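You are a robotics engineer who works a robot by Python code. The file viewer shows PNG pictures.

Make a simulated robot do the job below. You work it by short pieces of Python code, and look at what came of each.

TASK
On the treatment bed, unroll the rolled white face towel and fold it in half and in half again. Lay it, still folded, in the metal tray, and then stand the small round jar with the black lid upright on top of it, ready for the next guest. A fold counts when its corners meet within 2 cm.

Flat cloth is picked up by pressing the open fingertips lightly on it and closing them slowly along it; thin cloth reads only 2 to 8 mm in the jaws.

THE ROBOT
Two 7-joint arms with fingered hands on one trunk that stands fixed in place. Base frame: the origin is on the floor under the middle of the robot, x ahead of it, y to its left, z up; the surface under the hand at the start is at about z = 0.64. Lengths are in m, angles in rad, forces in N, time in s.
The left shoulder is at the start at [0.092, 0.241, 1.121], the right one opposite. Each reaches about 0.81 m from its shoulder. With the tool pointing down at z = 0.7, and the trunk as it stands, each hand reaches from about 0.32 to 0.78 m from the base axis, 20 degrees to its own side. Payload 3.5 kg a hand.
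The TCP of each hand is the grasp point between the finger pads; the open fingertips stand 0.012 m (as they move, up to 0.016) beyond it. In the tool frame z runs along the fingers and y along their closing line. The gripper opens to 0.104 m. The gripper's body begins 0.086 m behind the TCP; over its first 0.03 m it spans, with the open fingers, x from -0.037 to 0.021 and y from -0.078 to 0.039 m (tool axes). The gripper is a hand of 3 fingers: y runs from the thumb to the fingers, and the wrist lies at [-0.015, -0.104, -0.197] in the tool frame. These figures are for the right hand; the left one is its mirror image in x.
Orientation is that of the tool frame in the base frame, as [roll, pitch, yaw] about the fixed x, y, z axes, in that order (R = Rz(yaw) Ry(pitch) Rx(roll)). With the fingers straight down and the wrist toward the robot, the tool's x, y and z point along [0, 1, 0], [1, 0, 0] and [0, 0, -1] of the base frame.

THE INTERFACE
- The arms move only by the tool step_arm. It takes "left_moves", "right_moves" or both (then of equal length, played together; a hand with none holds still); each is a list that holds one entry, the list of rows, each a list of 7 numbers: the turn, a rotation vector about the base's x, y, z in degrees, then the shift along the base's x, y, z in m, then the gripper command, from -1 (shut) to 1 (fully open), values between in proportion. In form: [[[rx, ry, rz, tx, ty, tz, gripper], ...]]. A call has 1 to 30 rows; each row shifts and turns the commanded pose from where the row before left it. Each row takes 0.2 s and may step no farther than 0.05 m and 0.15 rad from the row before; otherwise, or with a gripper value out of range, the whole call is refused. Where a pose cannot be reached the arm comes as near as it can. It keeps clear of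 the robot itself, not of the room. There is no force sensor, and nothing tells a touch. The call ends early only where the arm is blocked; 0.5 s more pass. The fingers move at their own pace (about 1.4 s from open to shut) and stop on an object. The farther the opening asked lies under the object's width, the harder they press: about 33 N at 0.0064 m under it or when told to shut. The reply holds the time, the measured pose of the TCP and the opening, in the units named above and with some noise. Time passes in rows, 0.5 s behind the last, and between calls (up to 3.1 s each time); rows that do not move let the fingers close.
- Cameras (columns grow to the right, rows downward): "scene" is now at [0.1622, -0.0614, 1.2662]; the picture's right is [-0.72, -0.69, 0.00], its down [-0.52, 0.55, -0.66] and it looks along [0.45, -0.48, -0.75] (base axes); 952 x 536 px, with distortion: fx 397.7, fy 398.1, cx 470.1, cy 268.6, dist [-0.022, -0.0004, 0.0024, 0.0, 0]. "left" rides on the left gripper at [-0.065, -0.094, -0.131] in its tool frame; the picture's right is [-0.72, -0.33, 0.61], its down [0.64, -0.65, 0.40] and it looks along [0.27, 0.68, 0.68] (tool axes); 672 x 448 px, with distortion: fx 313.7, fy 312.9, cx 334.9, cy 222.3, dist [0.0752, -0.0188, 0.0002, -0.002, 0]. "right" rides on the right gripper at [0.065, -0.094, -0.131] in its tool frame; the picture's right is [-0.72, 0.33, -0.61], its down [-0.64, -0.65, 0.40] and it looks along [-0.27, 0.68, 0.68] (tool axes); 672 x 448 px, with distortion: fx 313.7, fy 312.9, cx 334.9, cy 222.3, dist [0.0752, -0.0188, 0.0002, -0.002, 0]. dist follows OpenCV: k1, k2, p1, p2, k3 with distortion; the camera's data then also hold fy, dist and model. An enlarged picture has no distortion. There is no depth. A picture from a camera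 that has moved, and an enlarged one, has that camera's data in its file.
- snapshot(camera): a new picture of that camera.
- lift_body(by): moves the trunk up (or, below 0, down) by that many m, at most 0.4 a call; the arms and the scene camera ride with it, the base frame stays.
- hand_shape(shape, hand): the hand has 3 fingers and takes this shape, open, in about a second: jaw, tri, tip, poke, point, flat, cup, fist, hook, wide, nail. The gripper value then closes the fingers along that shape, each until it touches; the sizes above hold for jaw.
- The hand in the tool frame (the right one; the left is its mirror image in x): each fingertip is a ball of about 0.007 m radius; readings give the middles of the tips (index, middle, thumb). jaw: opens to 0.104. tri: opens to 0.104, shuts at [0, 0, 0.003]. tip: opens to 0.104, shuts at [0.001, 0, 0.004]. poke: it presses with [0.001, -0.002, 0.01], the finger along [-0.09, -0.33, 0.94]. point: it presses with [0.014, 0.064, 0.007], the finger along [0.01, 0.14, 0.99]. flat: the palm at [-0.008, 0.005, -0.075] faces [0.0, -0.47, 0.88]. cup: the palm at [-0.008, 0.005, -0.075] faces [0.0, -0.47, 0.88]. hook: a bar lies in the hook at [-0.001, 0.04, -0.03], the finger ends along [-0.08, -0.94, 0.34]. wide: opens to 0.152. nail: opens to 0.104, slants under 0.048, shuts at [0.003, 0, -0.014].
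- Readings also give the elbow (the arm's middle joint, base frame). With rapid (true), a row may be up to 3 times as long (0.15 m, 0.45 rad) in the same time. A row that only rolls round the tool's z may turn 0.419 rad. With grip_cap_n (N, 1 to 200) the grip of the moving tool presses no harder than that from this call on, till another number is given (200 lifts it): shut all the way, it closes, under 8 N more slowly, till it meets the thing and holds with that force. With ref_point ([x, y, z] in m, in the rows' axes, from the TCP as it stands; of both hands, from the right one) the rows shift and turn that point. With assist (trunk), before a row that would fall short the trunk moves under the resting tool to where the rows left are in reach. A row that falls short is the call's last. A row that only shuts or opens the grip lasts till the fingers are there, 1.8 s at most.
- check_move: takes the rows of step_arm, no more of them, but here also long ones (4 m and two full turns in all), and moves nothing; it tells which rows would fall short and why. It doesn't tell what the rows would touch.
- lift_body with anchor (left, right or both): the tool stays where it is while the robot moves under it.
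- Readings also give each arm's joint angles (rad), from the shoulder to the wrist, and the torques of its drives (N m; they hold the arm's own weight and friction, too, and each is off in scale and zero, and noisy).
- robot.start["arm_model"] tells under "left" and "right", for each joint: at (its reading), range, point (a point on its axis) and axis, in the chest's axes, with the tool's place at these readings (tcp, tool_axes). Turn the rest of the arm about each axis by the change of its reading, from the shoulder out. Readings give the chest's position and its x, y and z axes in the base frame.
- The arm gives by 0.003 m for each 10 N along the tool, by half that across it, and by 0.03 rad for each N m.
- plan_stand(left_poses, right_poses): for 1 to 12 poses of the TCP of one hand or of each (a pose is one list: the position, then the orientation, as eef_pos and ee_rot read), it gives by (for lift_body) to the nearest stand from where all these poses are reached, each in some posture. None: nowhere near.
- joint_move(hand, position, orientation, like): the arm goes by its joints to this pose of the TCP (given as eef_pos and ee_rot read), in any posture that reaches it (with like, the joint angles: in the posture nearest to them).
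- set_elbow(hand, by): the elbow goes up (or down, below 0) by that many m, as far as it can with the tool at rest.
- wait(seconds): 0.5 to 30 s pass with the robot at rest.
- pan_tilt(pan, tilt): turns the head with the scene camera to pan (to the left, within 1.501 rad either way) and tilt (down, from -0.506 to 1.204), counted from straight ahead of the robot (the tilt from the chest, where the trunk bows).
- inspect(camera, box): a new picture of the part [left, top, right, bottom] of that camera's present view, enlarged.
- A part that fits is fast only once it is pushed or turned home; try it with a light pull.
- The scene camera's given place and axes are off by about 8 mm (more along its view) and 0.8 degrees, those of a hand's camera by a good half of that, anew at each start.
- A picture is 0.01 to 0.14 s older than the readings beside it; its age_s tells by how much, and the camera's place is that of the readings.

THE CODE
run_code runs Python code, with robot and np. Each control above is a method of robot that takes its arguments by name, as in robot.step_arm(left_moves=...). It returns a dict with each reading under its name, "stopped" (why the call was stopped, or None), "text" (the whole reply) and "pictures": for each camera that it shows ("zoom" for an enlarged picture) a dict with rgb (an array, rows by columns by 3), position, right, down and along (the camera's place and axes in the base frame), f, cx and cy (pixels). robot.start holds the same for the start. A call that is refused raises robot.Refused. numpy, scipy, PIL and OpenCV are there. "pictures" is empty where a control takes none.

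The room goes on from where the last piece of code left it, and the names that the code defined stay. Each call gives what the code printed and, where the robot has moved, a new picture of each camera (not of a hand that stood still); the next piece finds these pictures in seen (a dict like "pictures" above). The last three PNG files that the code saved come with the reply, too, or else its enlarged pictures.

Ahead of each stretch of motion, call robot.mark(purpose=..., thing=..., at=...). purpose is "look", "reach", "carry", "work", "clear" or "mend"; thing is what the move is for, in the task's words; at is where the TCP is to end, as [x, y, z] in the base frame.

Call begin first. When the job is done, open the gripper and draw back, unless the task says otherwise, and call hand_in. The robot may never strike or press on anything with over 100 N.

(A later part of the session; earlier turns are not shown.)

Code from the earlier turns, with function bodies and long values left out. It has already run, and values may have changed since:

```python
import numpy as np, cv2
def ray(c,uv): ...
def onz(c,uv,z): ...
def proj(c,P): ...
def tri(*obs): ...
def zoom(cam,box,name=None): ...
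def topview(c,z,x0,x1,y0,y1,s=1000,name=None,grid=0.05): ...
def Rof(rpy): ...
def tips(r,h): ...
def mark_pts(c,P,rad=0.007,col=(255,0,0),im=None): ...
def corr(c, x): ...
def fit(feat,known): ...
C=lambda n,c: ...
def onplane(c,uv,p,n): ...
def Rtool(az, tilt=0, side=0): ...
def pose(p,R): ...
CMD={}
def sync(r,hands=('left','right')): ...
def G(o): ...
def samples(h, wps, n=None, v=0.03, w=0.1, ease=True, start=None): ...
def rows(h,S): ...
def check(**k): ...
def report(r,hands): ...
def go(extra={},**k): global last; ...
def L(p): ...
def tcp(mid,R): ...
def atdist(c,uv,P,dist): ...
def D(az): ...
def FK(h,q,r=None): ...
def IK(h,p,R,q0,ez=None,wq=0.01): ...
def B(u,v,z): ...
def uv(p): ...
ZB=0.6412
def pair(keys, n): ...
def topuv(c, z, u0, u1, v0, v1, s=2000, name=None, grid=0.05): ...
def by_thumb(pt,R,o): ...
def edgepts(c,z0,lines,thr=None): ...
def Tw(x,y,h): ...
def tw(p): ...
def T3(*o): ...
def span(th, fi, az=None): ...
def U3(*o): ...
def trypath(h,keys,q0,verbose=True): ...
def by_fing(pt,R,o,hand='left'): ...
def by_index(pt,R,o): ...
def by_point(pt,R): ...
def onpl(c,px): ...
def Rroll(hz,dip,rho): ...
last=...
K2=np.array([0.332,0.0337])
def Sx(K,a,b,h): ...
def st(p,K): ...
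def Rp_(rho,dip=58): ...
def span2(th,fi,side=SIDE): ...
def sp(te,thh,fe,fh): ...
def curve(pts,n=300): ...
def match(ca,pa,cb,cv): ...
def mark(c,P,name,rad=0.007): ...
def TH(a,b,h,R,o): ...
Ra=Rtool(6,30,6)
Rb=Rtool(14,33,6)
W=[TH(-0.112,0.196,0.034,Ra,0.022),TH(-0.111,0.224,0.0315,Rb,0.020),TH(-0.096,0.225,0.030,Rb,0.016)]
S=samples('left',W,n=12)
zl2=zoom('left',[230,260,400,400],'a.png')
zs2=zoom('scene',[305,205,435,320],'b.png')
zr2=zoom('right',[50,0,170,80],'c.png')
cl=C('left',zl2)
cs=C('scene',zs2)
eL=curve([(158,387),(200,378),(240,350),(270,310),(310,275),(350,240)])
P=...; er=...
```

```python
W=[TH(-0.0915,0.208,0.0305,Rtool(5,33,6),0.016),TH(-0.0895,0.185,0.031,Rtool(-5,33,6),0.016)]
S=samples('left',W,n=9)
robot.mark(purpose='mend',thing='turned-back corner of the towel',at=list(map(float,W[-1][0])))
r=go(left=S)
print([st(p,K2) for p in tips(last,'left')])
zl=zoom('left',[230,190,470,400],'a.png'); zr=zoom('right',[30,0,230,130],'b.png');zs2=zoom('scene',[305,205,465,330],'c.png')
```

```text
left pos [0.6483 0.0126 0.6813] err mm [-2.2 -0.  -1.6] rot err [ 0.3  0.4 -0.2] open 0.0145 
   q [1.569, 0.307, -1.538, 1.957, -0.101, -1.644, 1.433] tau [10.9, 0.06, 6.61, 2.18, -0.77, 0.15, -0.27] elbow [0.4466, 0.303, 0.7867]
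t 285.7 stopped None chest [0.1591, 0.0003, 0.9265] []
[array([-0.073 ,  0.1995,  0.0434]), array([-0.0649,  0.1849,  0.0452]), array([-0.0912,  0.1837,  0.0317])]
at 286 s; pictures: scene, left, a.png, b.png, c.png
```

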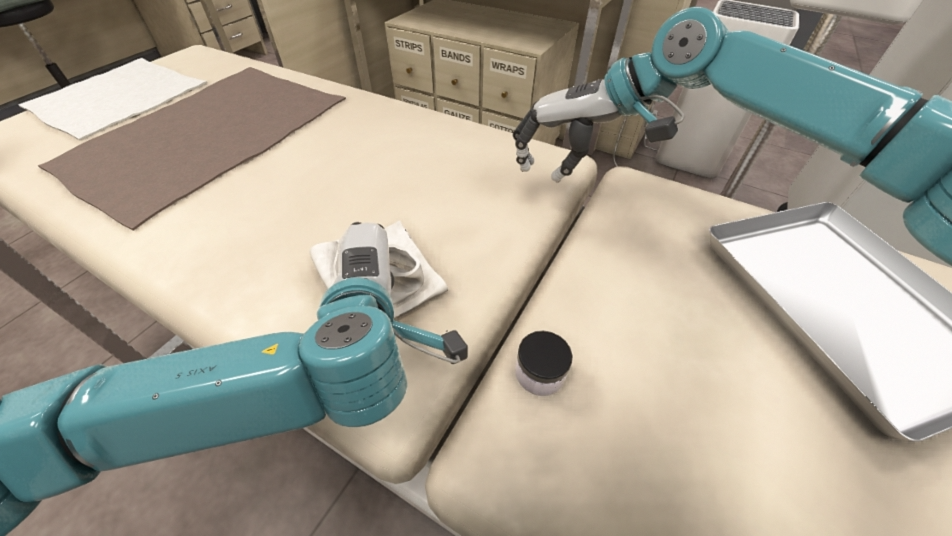

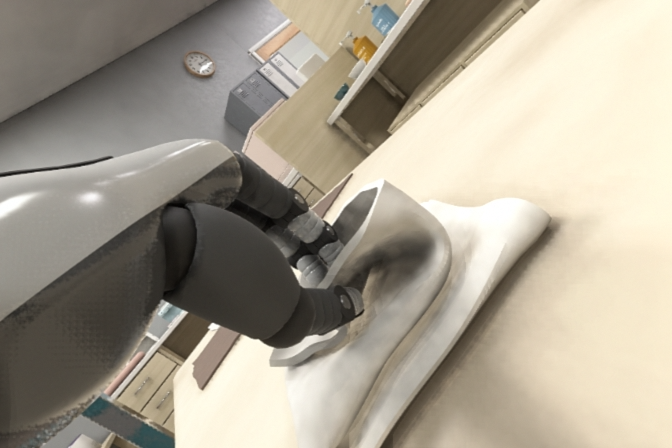

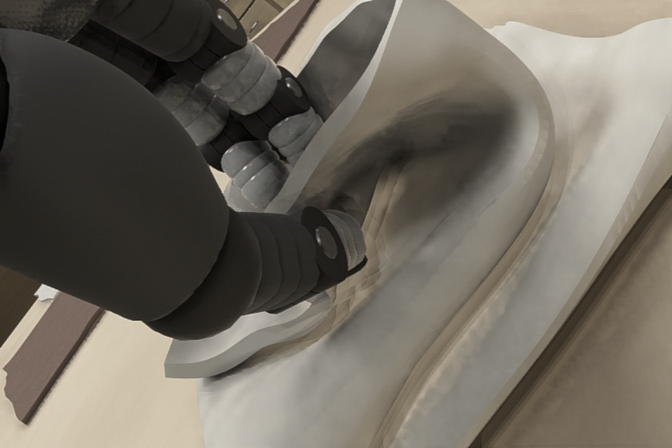

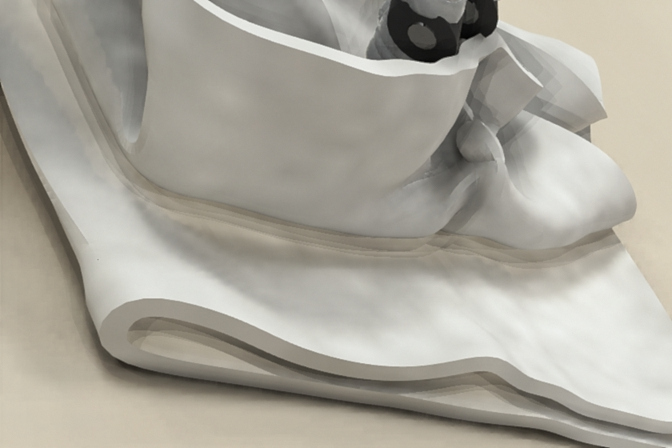

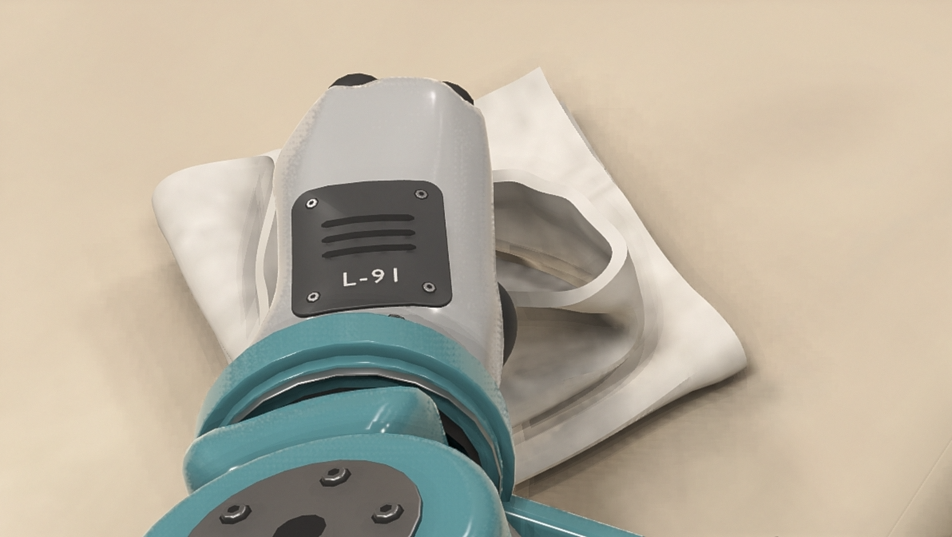

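```python
cl=C('left',zl);cs=C('scene',zs2);cr=C('right',zr)
for px in [(166,369),(215,365),(260,335),(290,190),(330,130),(400,5)]:
    print(px,[st(onz(cl,px,ZB+h),K2) for h in (0.03,0.035,0.04,0.045,0.05)])
for px in [(268,310),(260,275),(277,158),(515,298),(570,297),(620,250)]:
    print('S',px,[st(onz(cs,px,ZB+h),K2) for h in (0.03,0.035,0.04,0.045,0.05)])
P,er=tri((cl,(400,3)),(cs,(622,248)));print('U',st(P,K2),er)
zl4=zoom('left',[290,220,400,330],'a.png');zr4=zoom('right',[50,0,200,60],'b.png')
```

```text
(166, 369) [array([-0.0466,  0.1198,  0.03  ]), array([-0.0636,  0.1263,  0.035 ]), array([-0.0807,  0.1327,  0.04  ]), array([-0.0977,  0.1391,  0.045 ]), array([-0.1147,  0.1456,  0.05  ])]
(215, 365) [array([-0.0789,  0.1396,  0.03  ]), array([-0.0932,  0.1444,  0.035 ]), array([-0.1075,  0.1491,  0.04  ]), array([-0.1218,  0.1539,  0.045 ]), array([-0.1361,  0.1587,  0.05  ])]
(260, 335) [array([-0.0913,  0.1553,  0.03  ]), array([-0.1045,  0.1587,  0.035 ]), array([-0.1178,  0.1622,  0.04  ]), array([-0.131 ,  0.1656,  0.045 ]), array([-0.1443,  0.1691,  0.05  ])]
(290, 190) [array([-0.0333,  0.1829,  0.03  ]), array([-0.0515,  0.184 ,  0.035 ]), array([-0.0696,  0.1851,  0.04  ]), array([-0.0877,  0.1863,  0.045 ]), array([-0.1058,  0.1874,  0.05  ])]
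(330, 130) [array([-0.0267,  0.2065,  0.03  ]), array([-0.0454,  0.2056,  0.035 ]), array([-0.0641,  0.2047,  0.04  ]), array([-0.0828,  0.2039,  0.045 ]), array([-0.1015,  0.203 ,  0.05  ])]
(400, 5) [array([0.0058, 0.2632, 0.03  ]), array([-0.0156,  0.2576,  0.035 ]), array([-0.0371,  0.2519,  0.04  ]), array([-0.0585,  0.2463,  0.045 ]), array([-0.0799,  0.2407,  0.05  ])]
S (268, 310) [array([-0.0558,  0.1468,  0.03  ]), array([-0.0605,  0.1462,  0.035 ]), array([-0.0652,  0.1456,  0.04  ]), array([-0.0699,  0.145 ,  0.045 ]), array([-0.0746,  0.1444,  0.05  ])]
S (260, 275) [array([-0.041 ,  0.1503,  0.03  ]), array([-0.0459,  0.1497,  0.035 ]), array([-0.0508,  0.149 ,  0.04  ]), array([-0.0557,  0.1484,  0.045 ]), array([-0.0606,  0.1477,  0.05  ])]
S (277, 158) [array([0.0043, 0.1748, 0.03  ]), array([-0.0012,  0.1738,  0.035 ]), array([-0.0066,  0.1728,  0.04  ]), array([-0.0121,  0.1719,  0.045 ]), array([-0.0176,  0.1709,  0.05  ])]
S (515, 298) [array([-0.0944,  0.2104,  0.03  ]), array([-0.0986,  0.209 ,  0.035 ]), array([-0.1028,  0.2076,  0.04  ]), array([-0.1071,  0.2062,  0.045 ]), array([-0.1113,  0.2048,  0.05  ])]
S (570, 297) [array([-0.1037,  0.2243,  0.03  ]), array([-0.1078,  0.2228,  0.035 ]), array([-0.1119,  0.2212,  0.04  ]), array([-0.116 ,  0.2196,  0.045 ]), array([-0.1201,  0.218 ,  0.05  ])]
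S (620, 250) [array([-0.0956,  0.2466,  0.03  ]), array([-0.0998,  0.2447,  0.035 ]), array([-0.104 ,  0.2428,  0.04  ]), array([-0.1082,  0.2409,  0.045 ]), array([-0.1124,  0.2391,  0.05  ])]
U [-0.1204  0.2332  0.0601] [0.0029, 0.0029]
at 286 s; pictures: a.png, b.png
```

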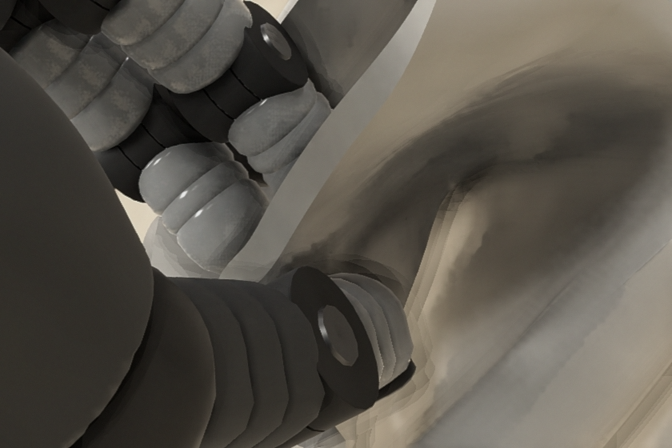

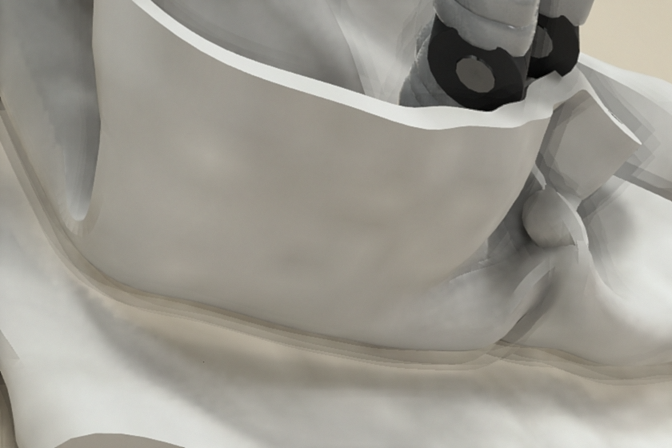

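```python
R0=CMD['left'][1]
pc=by_thumb(Sx(K2,-0.0895,0.185,0.031),R0,0.004)
print(st(pc,K2))
Wc=[(pc,R0,-1.0)]
Wf=[(Sx(K2,-0.074,0.203,0.058),Rtool(-18,22,6),-1.0),(Sx(K2,-0.060,0.228,0.066),Rtool(-40,8,6),-1.0),(Sx(K2,-0.049,0.248,0.056),Rtool(-62,-5,6),-1.0),(Sx(K2,-0.046,0.255,0.040),Rtool(-72,-12,6),-1.0)]
S=samples('left',Wc+Wf,n=25)
r=check(left=S)
_=trypath('left',[(p,R) for p,R,g in S[::3]],np.array(last['left_joint angles']))
print(last['right_eef_pos'],st(np.array(last['right_eef_pos']),K2))
for p,R,g in Wf:
    cam=p+R@np.array([-0.065,-0.094,-0.131]);wr=p+R@np.array([0.015,-0.104,-0.197]);print('cam',st(cam,K2),'wrist',st(wr,K2))
```

```text
[-0.0843  0.1878  0.0384]
every row is in reach
left fingertips at the last pose, as now bent (base frame): [[0.7, -0.048, 0.674], [0.716, -0.045, 0.674], [0.698, -0.022, 0.681]]
    [ 1.57  0.3  -1.54  1.95 -0.11 -1.64  1.44] err 0.0000 0.0 elbow [0.44 0.3  0.79] wrist [0.453 0.024 0.79 ]
    [ 1.59  0.34 -1.51  1.97 -0.01 -1.57  1.38] err 0.0000 0.0 elbow [0.44 0.31 0.79] wrist [0.461 0.035 0.805]
    [ 1.68  0.38 -1.43  1.92  0.27 -1.39  1.2 ] err 0.0000 0.0 elbow [0.45 0.33 0.82] wrist [0.497 0.05  0.844]
    [ 1.75  0.38 -1.4   1.82  0.53 -1.22  0.97] err 0.0000 0.0 elbow [0.46 0.33 0.84] wrist [0.533 0.06  0.868]
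    [ 1.8   0.35 -1.37  1.66  0.81 -1.1   0.66] err 0.0000 0.0 elbow [0.46 0.32 0.86] wrist [0.573 0.063 0.887]
    [ 1.83  0.28 -1.35  1.46  1.05 -1.08  0.31] err 0.0000 0.0 elbow [0.47 0.3  0.87] wrist [0.61  0.058 0.898]
    [ 1.85  0.17 -1.32  1.23  1.25 -1.13 -0.05] err 0.0000 0.0 elbow [0.48 0.27 0.87] wrist [0.646 0.046 0.903]
    [ 1.87  0.05 -1.31  0.98  1.35 -1.2  -0.35] err 0.0000 0.0 elbow [0.48 0.23 0.88] wrist [0.672 0.028 0.9  ]
    [ 1.88 -0.01 -1.31  0.87  1.38 -1.23 -0.47] err 0.0000 0.0 elbow [0.48 0.21 0.88] wrist [0.68  0.019 0.896]
[0.7359, -0.245, 0.7301] [-0.0883  0.4613  0.0889]
cam [-0.2273  0.1822  0.1373] wrist [-0.2115  0.1022  0.2021]
cam [-0.1828  0.1714  0.1752] wrist [-0.1299  0.1177  0.2471]
cam [-0.1379  0.1766  0.1872] wrist [-0.0664  0.1632  0.2618]
cam [-0.1218  0.1859  0.1803] wrist [-0.0494  0.1942  0.2548]
at 286 s; pictures: scene
```

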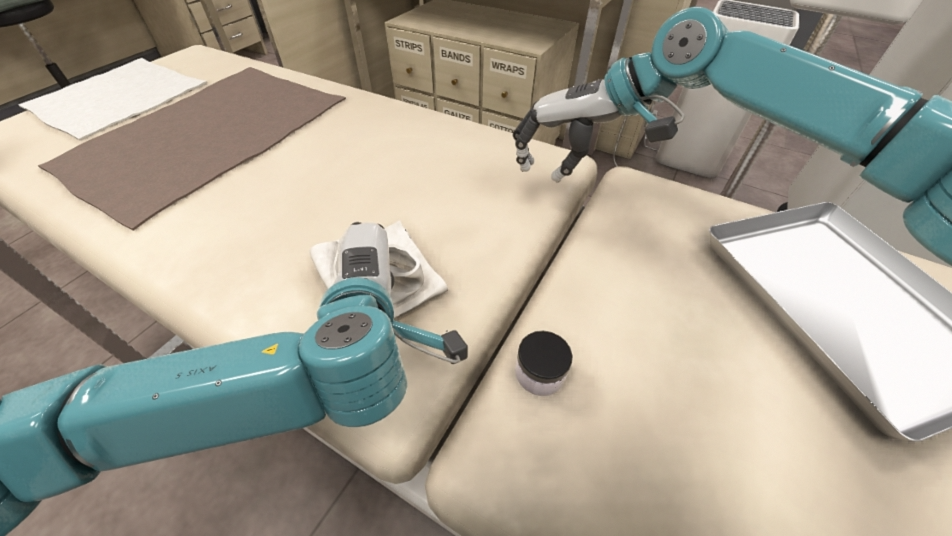

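```python
p0=CMD['left'][0]
robot.mark(purpose='mend',thing='turned-back corner of the towel',at=list(map(float,Wf[1][0])))
r=go(left=[(p0,R0,-1.0)]*2,extra=dict(grip_cap_n=8))
print([st(p,K2) for p in tips(last,'left')])
if 0.001<r['left_opening']<0.012:
    r=go(left=samples('left',Wf[:2],n=10))
    print([st(p,K2) for p in tips(last,'left')])
zl=zoom('left',[200,160,500,448],'a.png'); zr=zoom('right',[30,0,260,140],'b.png');zs2=zoom('scene',[305,205,465,330],'c.png')
```

```text
left pos [0.6482 0.0126 0.6811] err mm [-2.3 -0.  -1.8] rot err [ 0.2  0.4 -0.1] open 0.0115 
   q [1.569, 0.307, -1.538, 1.957, -0.101, -1.646, 1.435] tau [11.25, -0.73, 6.77, 2.04, -0.82, 0.08, -0.26] elbow [0.4466, 0.303, 0.7867]
t 286.5 stopped None chest [0.1591, 0.0003, 0.9265] []
[array([-0.0759,  0.1981,  0.0419]), array([-0.0682,  0.1824,  0.043 ]), array([-0.0877,  0.1866,  0.0346])]
left pos [ 0.6804 -0.0159  0.7068] err mm [-1.7  0.4 -0.4] rot err [-0.1  0.3 -0.3] open 0.0079 
   q [1.84, 0.363, -1.415, 1.646, 0.867, -1.065, 0.646] tau [13.79, -0.06, 7.97, 0.86, -0.21, 0.67, -0.29] elbow [0.4683, 0.321, 0.8662]
t 289.1 stopped None chest [0.1594, -0.0006, 0.9266] []
[array([-0.0613,  0.2373,  0.0637]), array([-0.0478,  0.2293,  0.0662]), array([-0.0659,  0.2209,  0.0625])]
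at 289 s; pictures: scene, left, a.png, b.png, c.png
```

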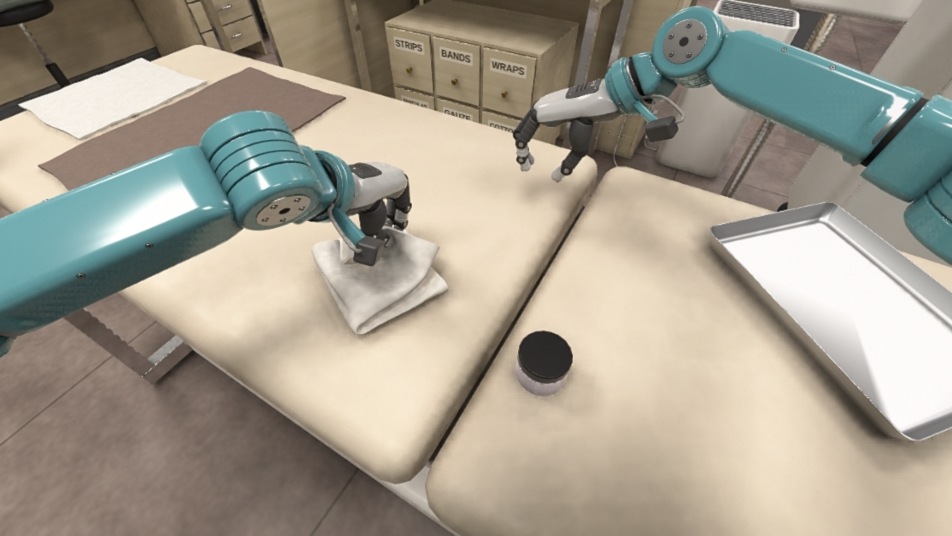

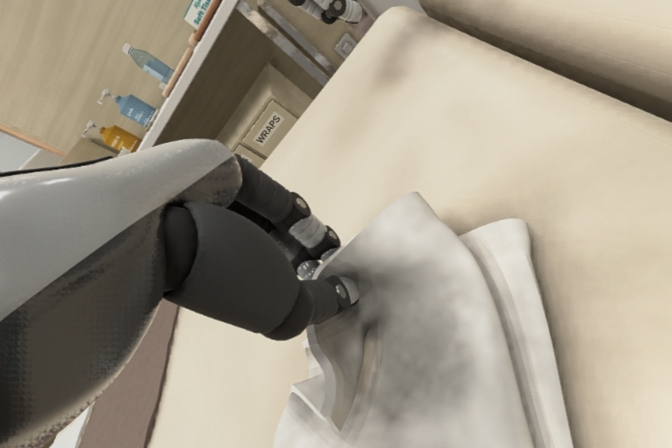

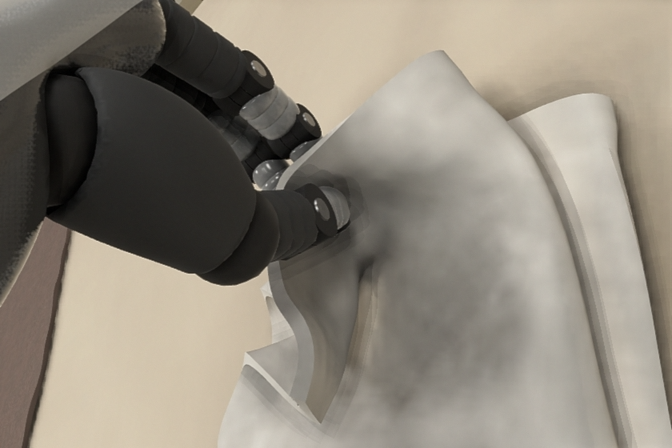

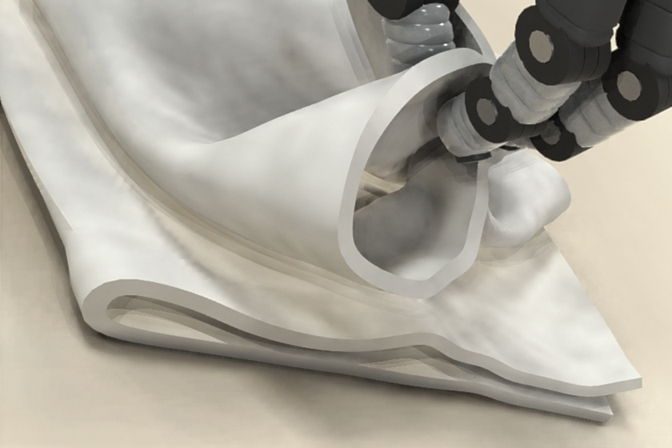

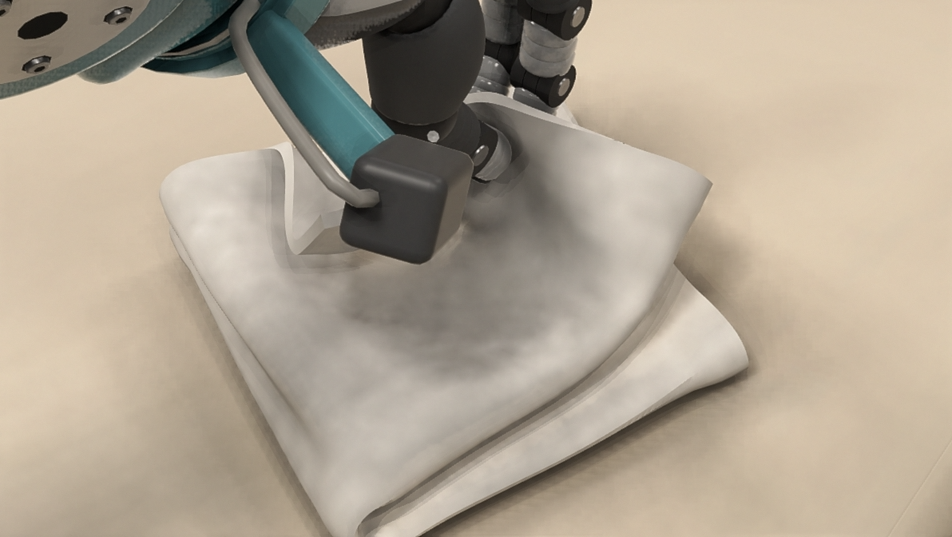

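```python
zl=zoom('left',[260,300,420,448],'a.png'); zr=zoom('right',[130,0,250,110],'b.png');zs2=zoom('scene',[320,215,420,290],'c.png')
```

```text
at 289 s; pictures: a.png, b.png, c.png
```

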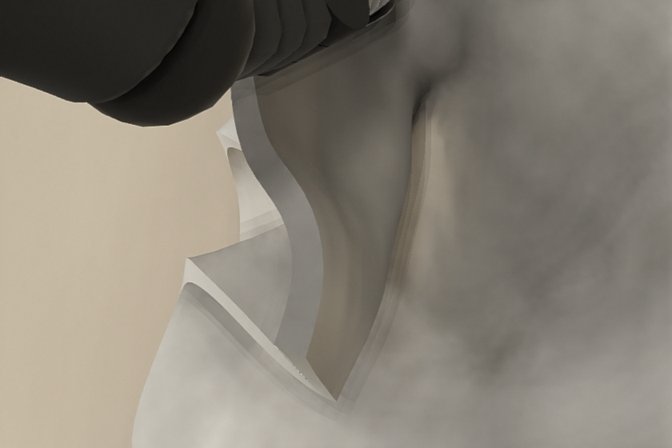

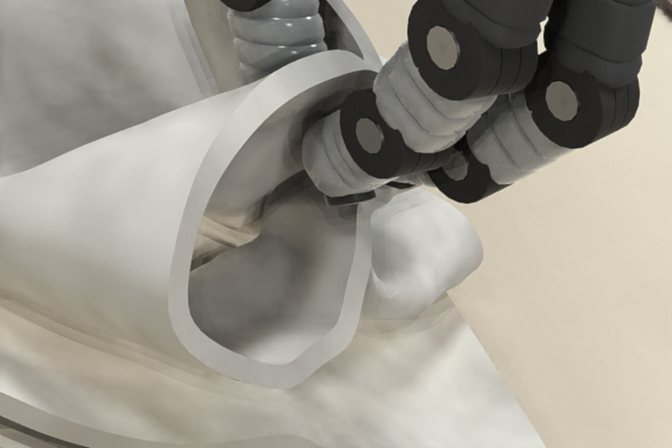

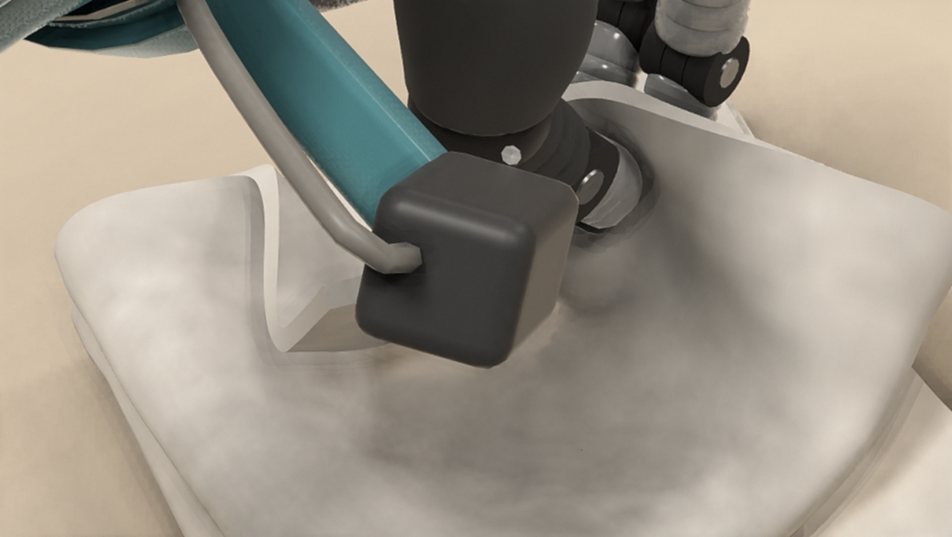

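```python
cl=C('left',zl);cs=C('scene',zs2);cr=C('right',zr)
P,er=tri((cl,(305,372)),(cs,(283,345)));print('K2',st(P,K2),er)
P,er=tri((cl,(188,270)),(cs,(262,172)));print('fold at side',st(P,K2),er)
for px in [(180,300),(270,378),(345,325),(358,260),(365,215),(385,190),(420,190),(480,255),(400,315)]:
    print(px,[st(onz(cr,px,ZB+h),K2) for h in (0.03,0.04,0.05,0.06)])
print([st(onz(cl,(225,138),ZB+h),K2) for h in (0.03,0.04,0.05,0.06)])
mark(cr,tips(last,'left'),'a.png')
```

```text
K2 [-0.0575  0.1608  0.0523] [0.0018, 0.0018]
fold at side [-0.0086  0.175   0.0441] [0.001, 0.001]
(180, 300) [array([-0.0856,  0.2495,  0.03  ]), array([-0.0936,  0.2619,  0.04  ]), array([-0.1016,  0.2743,  0.05  ]), array([-0.1096,  0.2867,  0.06  ])]
(270, 378) [array([-0.0746,  0.2662,  0.03  ]), array([-0.0832,  0.2777,  0.04  ]), array([-0.0919,  0.2891,  0.05  ]), array([-0.1005,  0.3006,  0.06  ])]
(345, 325) [array([-0.0497,  0.2456,  0.03  ]), array([-0.0597,  0.2583,  0.04  ]), array([-0.0698,  0.2709,  0.05  ]), array([-0.0799,  0.2835,  0.06  ])]
(358, 260) [array([-0.0365,  0.2228,  0.03  ]), array([-0.0473,  0.2367,  0.04  ]), array([-0.0581,  0.2506,  0.05  ]), array([-0.0689,  0.2645,  0.06  ])]
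(365, 215) [array([-0.0271,  0.2056,  0.03  ]), array([-0.0385,  0.2206,  0.04  ]), array([-0.0498,  0.2355,  0.05  ]), array([-0.0612,  0.2504,  0.06  ])]
(385, 190) [array([-0.0164,  0.1935,  0.03  ]), array([-0.0283,  0.2091,  0.04  ]), array([-0.0403,  0.2247,  0.05  ]), array([-0.0523,  0.2403,  0.06  ])]
(420, 190) [array([-0.0045,  0.1887,  0.03  ]), array([-0.0171,  0.2046,  0.04  ]), array([-0.0297,  0.2205,  0.05  ]), array([-0.0424,  0.2363,  0.06  ])]
(480, 255) [array([0.004 , 0.2074, 0.03  ]), array([-0.0091,  0.2222,  0.04  ]), array([-0.0222,  0.237 ,  0.05  ]), array([-0.0353,  0.2518,  0.06  ])]
(400, 315) [array([-0.0329,  0.238 ,  0.03  ]), array([-0.0439,  0.251 ,  0.04  ]), array([-0.0549,  0.2641,  0.05  ]), array([-0.0659,  0.2772,  0.06  ])]
[array([0.0038, 0.202 , 0.03  ]), array([-0.0095,  0.1995,  0.04  ]), array([-0.0228,  0.197 ,  0.05  ]), array([-0.0361,  0.1945,  0.06  ])]
at 289 s; pictures: a.png
```

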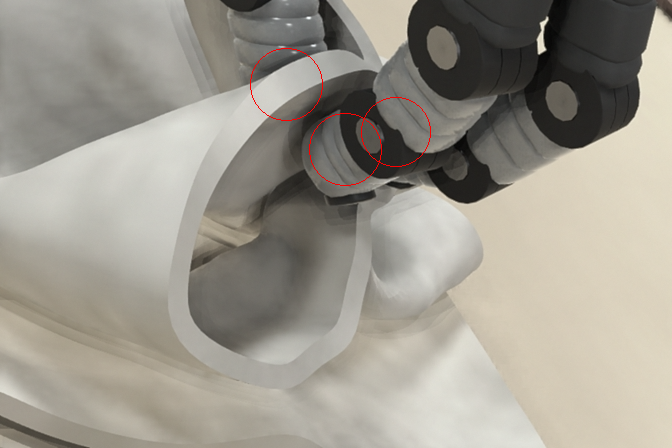

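```python
def FG(a,b,h,R,o,g=None): return (by_fing(Sx(K2,a,b,h),R,o),R,G(o) if g is None else g)
R1=Rtool(-26,5,4);R2=Rtool(-18,3,3);R3=Rtool(-20,2,2)
WA=[FG(-0.062,0.226,0.060,R1,0.006,-1.0)]
WB=[FG(-0.062,0.225,0.056,R2,0.018),FG(-0.060,0.225,0.043,R2,0.028)]
WC=[FG(-0.030,0.243,0.041,R3,0.028),FG(0.004,0.263,0.034,R3,0.028),FG(0.045,0.290,0.036,Rtool(-24,2,2),0.028)]
S=samples('left',WA+WB+WC,n=30)
r=check(left=S)
_=trypath('left',[(p,R) for p,R,g in S[::4]]+[S[-1][:2]],np.array(last['left_joint angles']))
for p,R,g in WB+WC: print('thumb',st(p+R@np.array([0,-0.021,0.003]),K2))
```

```text
every row is in reach
left fingertips at the last pose, as now bent (base frame): [[0.785, -0.04, 0.677], [0.792, -0.025, 0.678], [0.772, -0.029, 0.677]]
    [ 1.84  0.36 -1.42  1.64  0.86 -1.07  0.65] err 0.0000 0.0 elbow [0.47 0.32 0.87] wrist [0.578 0.063 0.889]
    [ 1.84  0.34 -1.41  1.65  0.83 -1.13  0.74] err 0.0000 0.0 elbow [0.47 0.31 0.87] wrist [0.572 0.056 0.89 ]
    [ 1.84  0.31 -1.41  1.67  0.79 -1.25  0.89] err 0.0000 0.0 elbow [0.47 0.31 0.87] wrist [0.563 0.044 0.892]
    [ 1.84  0.28 -1.41  1.66  0.77 -1.35  1.02] err 0.0000 0.0 elbow [0.47 0.3  0.87] wrist [0.557 0.031 0.893]
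    [ 1.82  0.27 -1.42  1.6   0.76 -1.32  1.01] err 0.0000 0.0 elbow [0.47 0.29 0.86] wrist [0.568 0.031 0.88 ]
    [ 1.83  0.18 -1.41  1.34  0.82 -1.2   0.86] err 0.0000 0.0 elbow [0.47 0.27 0.86] wrist [0.616 0.026 0.875]
    [ 1.84  0.07 -1.38  1.06  0.89 -1.08  0.66] err 0.0000 0.0 elbow [0.48 0.23 0.87] wrist [0.658 0.022 0.873]
    [ 1.86 -0.01 -1.36  0.85  0.96 -1.01  0.5 ] err 0.0000 0.0 elbow [0.47 0.21 0.87] wrist [0.682 0.02  0.875]
    [ 1.86 -0.02 -1.35  0.83  0.96 -1.01  0.49] err 0.0000 0.0 elbow [0.47 0.21 0.87] wrist [0.684 0.02  0.875]
thumb [-0.0923  0.2045  0.0555]
thumb [-0.0942  0.2014  0.0422]
thumb [-0.0634  0.2182  0.041 ]
thumb [-0.0294  0.2382  0.034 ]
thumb [0.0134 0.2629 0.036 ]
at 289 s; pictures: scene
```

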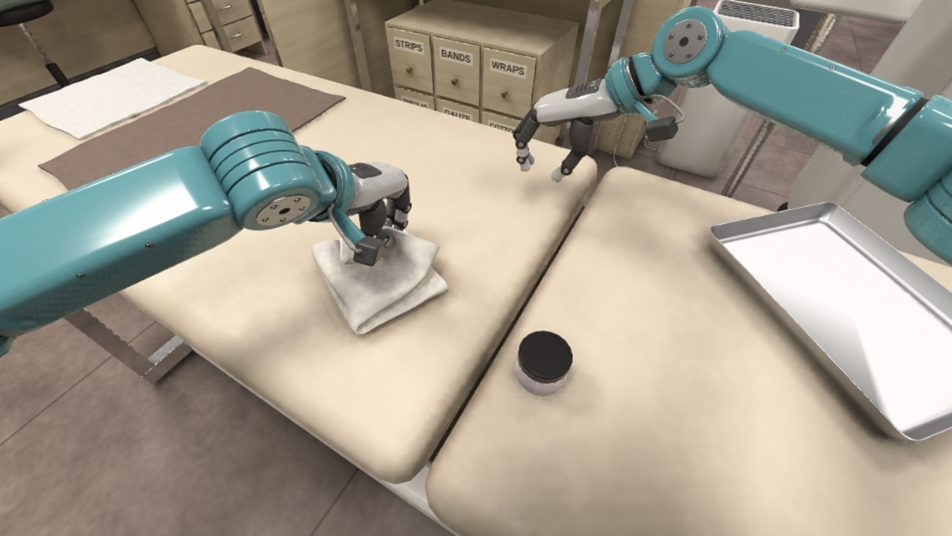

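```python
WA=[FG(-0.062,0.226,0.056,R1,0.006,-1.0)]
S=samples('left',WA,n=4)
S+=samples('left',[FG(-0.060,0.226,0.051,R2,0.018),FG(-0.058,0.226,0.043,R2,0.028)],n=5,start=(S[-1][0],S[-1][1],G(0.008)))
robot.mark(purpose='mend',thing='turned-back corner of the towel',at=list(map(float,S[-1][0])))
r=go(left=S)
print([st(p,K2) for p in tips(last,'left')])
zl=zoom('left',[200,160,500,448],'a.png'); zr=zoom('right',[30,0,260,140],'b.png');zs2=zoom('scene',[305,205,465,330],'c.png')
```

```text
left pos [ 0.6594 -0.0082  0.6864] err mm [-3.3  1.7 -1.1] rot err [ 0.   0.1 -0.4] open 0.0275 
   q [1.808, 0.284, -1.426, 1.677, 0.737, -1.361, 1.065] tau [13.52, 0.35, 7.48, 0.99, -0.32, 0.28, -0.33] elbow [0.4679, 0.2973, 0.8573]
t 291.6 stopped None chest [0.1593, -0.0004, 0.9276] []
[array([-0.0656,  0.23  ,  0.0428]), array([-0.0548,  0.217 ,  0.0428]), array([-0.0953,  0.1986,  0.0414])]
at 292 s; pictures: scene, left, a.png, b.png, c.png
```

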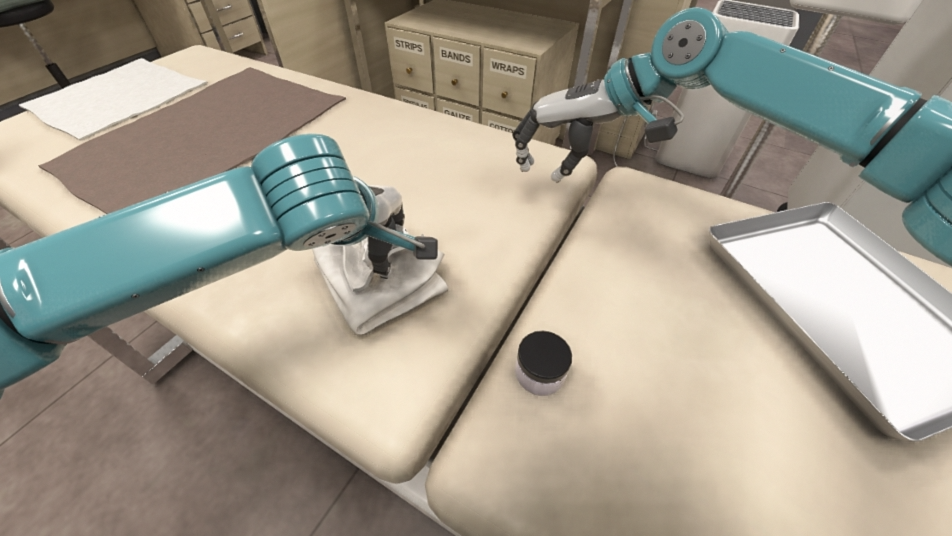

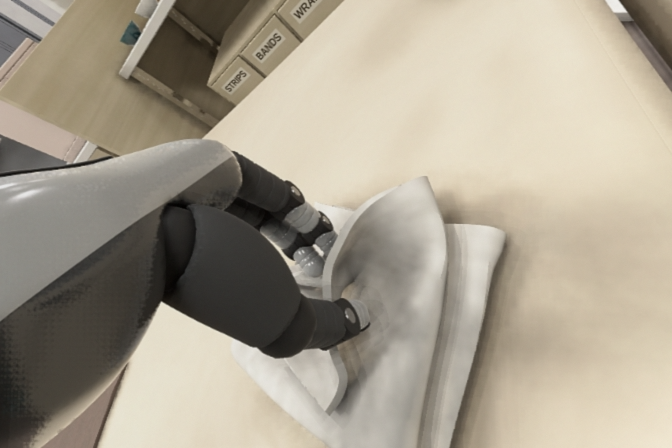

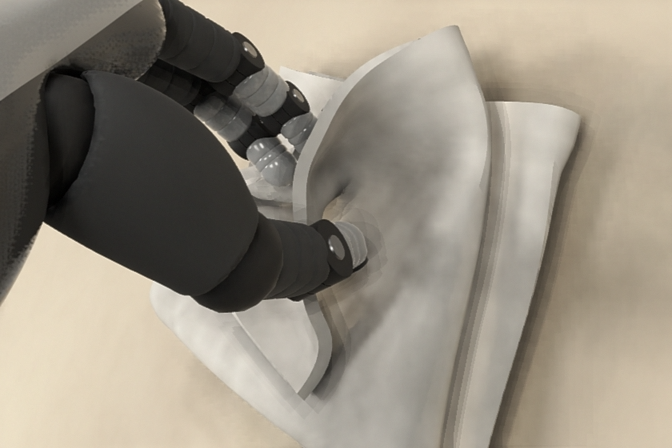

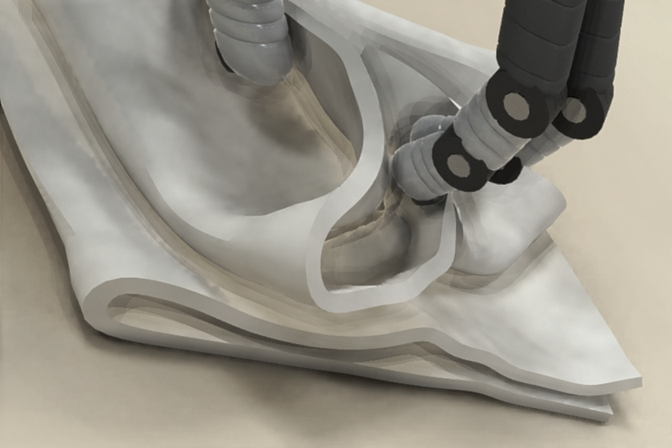

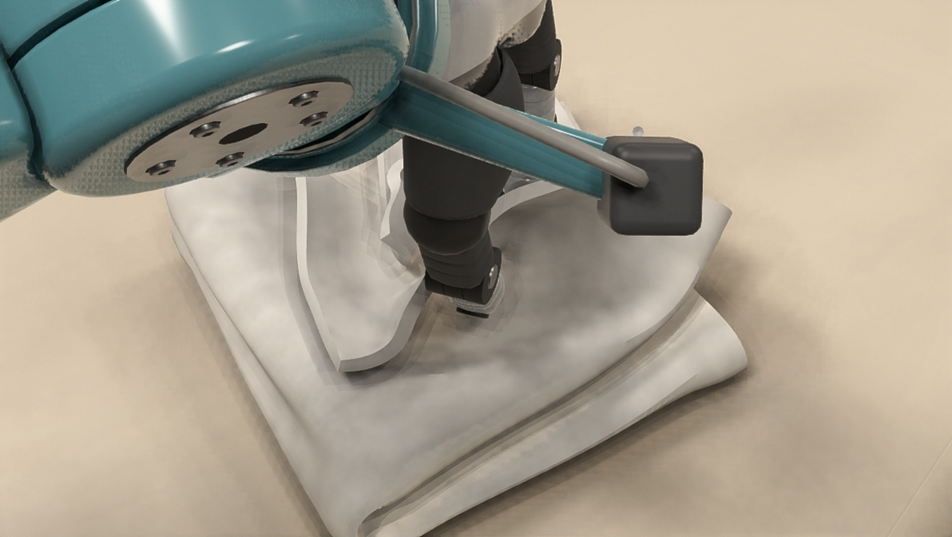

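```python
R2=Rtool(-15,10,3);R3=Rtool(-17,6,3)
W=[TH(-0.082,0.205,0.0365,R2,0.028),TH(-0.056,0.220,0.039,R3,0.028)]
S=samples('left',W,n=9)
robot.mark(purpose='mend',thing='turned-back corner of the towel',at=list(map(float,S[-1][0])))
r=go(left=S)
print([st(p,K2) for p in tips(last,'left')])
zl=zoom('left',[200,160,500,448],'a.png'); zr=zoom('right',[30,0,280,160],'b.png');zs2=zoom('scene',[305,205,465,330],'c.png')
```

```text
left pos [ 0.7003 -0.0127  0.6844] err mm [-2.4  0.9 -1. ] rot err [ 0.   0.1 -0.2] open 0.0277 
   q [1.799, 0.239, -1.419, 1.524, 0.688, -1.269, 1.018] tau [13.68, 0.03, 7.41, 1.18, -0.52, 0.45, -0.27] elbow [0.4698, 0.2837, 0.8515]
t 293.9 stopped None chest [0.1593, -0.0005, 0.9276] []
[array([-0.0283,  0.2481,  0.0419]), array([-0.0178,  0.2349,  0.0419]), array([-0.0585,  0.2174,  0.0383])]
at 294 s; pictures: scene, left, a.png, b.png, c.png
```

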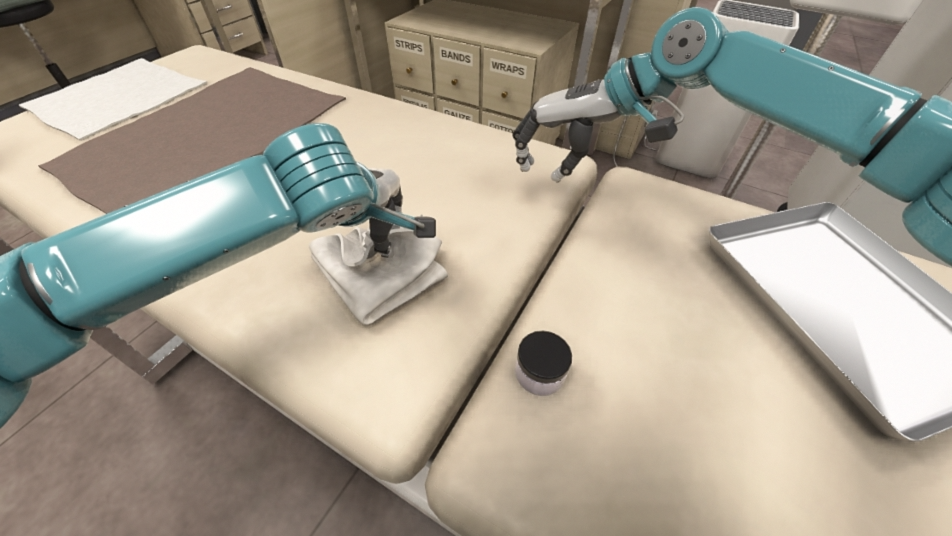

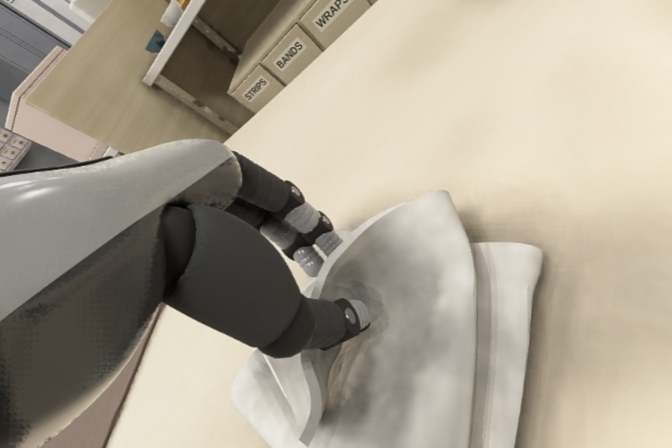

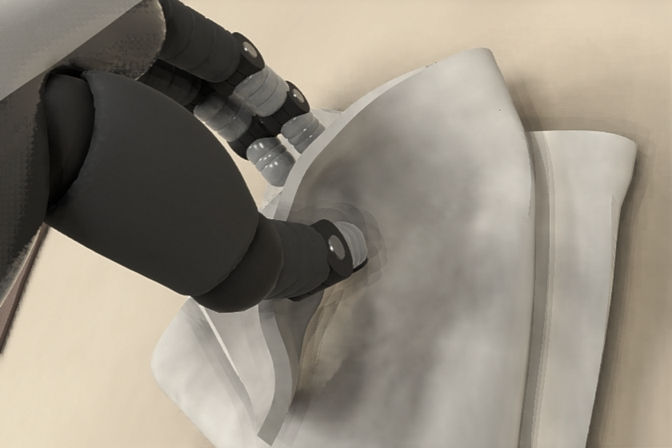

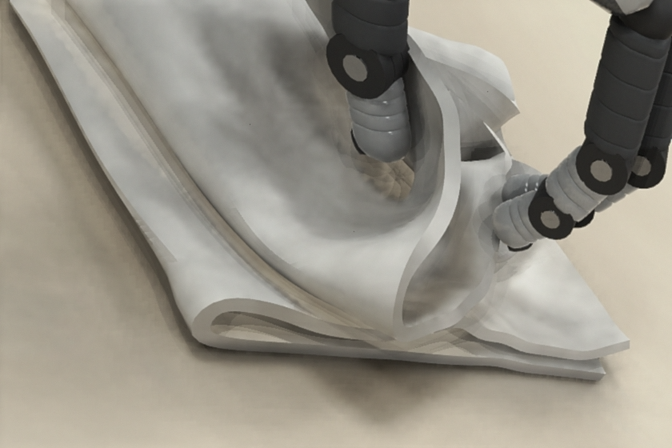

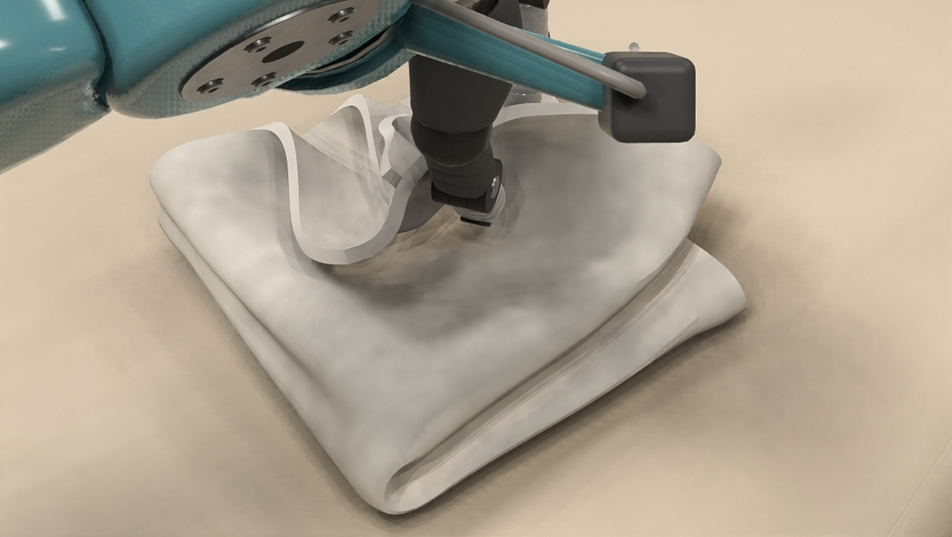

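```python
zl2=zoom('left',[250,300,400,448],'a.png'); zr2=zoom('right',[150,10,270,120],'b.png');zs3=zoom('scene',[330,210,400,275],'c.png')
```

```text
at 294 s; pictures: a.png, b.png, c.png
```

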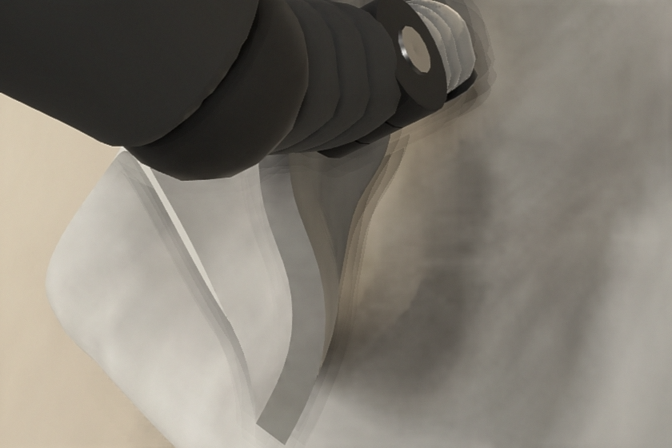

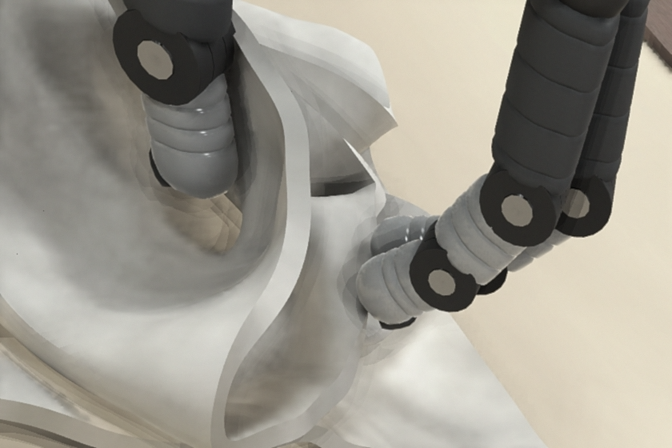

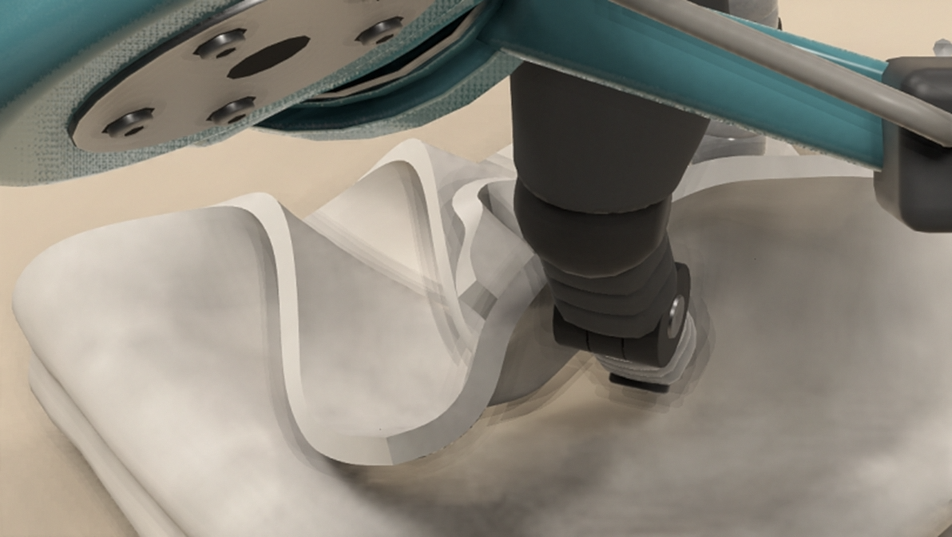

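```python
cl=C('left',zl2);cs=C('scene',zs3);cr=C('right',zr2);cS=C('scene',zs2);cR=C('right',zr);cL=C('left',zl)
def T3(n,*o):
    P,er=tri(*o);print(n,st(P,K2),er);return P
T3('K2',(cl,(270,434)),(cs,(389,450)))
T3('K4',(cr,(350,143)),(cs,(470,300)))
T3('K4 crest',(cr,(378,185)),(cs,(470,192)))
T3('side fold L4',(cr,(393,122)),(cs,(262,203)))
T3('U flap',(cR,(400,342)),(cS,(718,158)),(cL,(483,52)))
T3('U low',(cR,(200,325)),(cS,(743,297)),(cL,(633,150)))
for n,px,h in [('K3',(630,345),0.0145),('K1',(605,377),0.003)]: print(n,st(onz(cR,px,ZB+h),K2))
for n,px,h in [('closed',(392,495),0.014),('crease2 open',(155,195),0.02)]: print(n,st(onz(cS,px,ZB+h),K2))
```

```text
K2 [-0.0808  0.1689  0.0628] [0.0006, 0.0006]
K4 [-0.0195  0.2014  0.0357] [0.0077, 0.0077]
K4 crest [-0.0085  0.2098  0.0378] [0.0002, 0.0002]
side fold L4 [0.0109 0.1799 0.0368] [0.0005, 0.0005]
U flap [-0.0771  0.2937  0.0264] [0.0012, 0.0018, 0.0011]
U low [-0.1183  0.2755  0.0056] [0.001, 0.003, 0.0037]
K3 [0.0312 0.2709 0.0145]
K1 [0.0221 0.2781 0.003 ]
closed [-0.127   0.1508  0.014 ]
crease2 open [0.0223 0.1369 0.02  ]
at 294 s; pictures: none, as the robot has not moved
```

```python
R3=CMD['left'][1]
W=[FG(-0.021,0.243,0.046,R3,0.042),FG(-0.018,0.238,0.085,Rtool(-20,10,3),0.042)]
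S=samples('left',W,n=6)
robot.mark(purpose='mend',thing='turned-back corner of the towel',at=list(map(float,S[-1][0])))
r=go(left=S)
print([st(p,K2) for p in tips(last,'left')])
zl=zoom('left',[260,190,520,448],'a.png'); zr=zoom('right',[30,0,280,160],'b.png');zs2=zoom('scene',[305,205,465,330],'c.png')
```

```text
left pos [ 0.6958 -0.0033  0.7242] err mm [-2.1  1.  -1.5] rot err [-0.2 -0.  -0.1] open 0.0398 
   q [1.855, 0.319, -1.398, 1.653, 0.703, -1.271, 1.011] tau [13.12, -0.21, 7.52, 0.71, -0.47, 0.43, -0.25] elbow [0.4713, 0.3093, 0.8703]
t 295.6 stopped None chest [0.1605, 0.0, 0.926] []
[array([-0.0252,  0.2429,  0.0841]), array([-0.0132,  0.2297,  0.0849]), array([-0.0633,  0.2026,  0.075 ])]
at 296 s; pictures: scene, left, a.png, b.png, c.png
```

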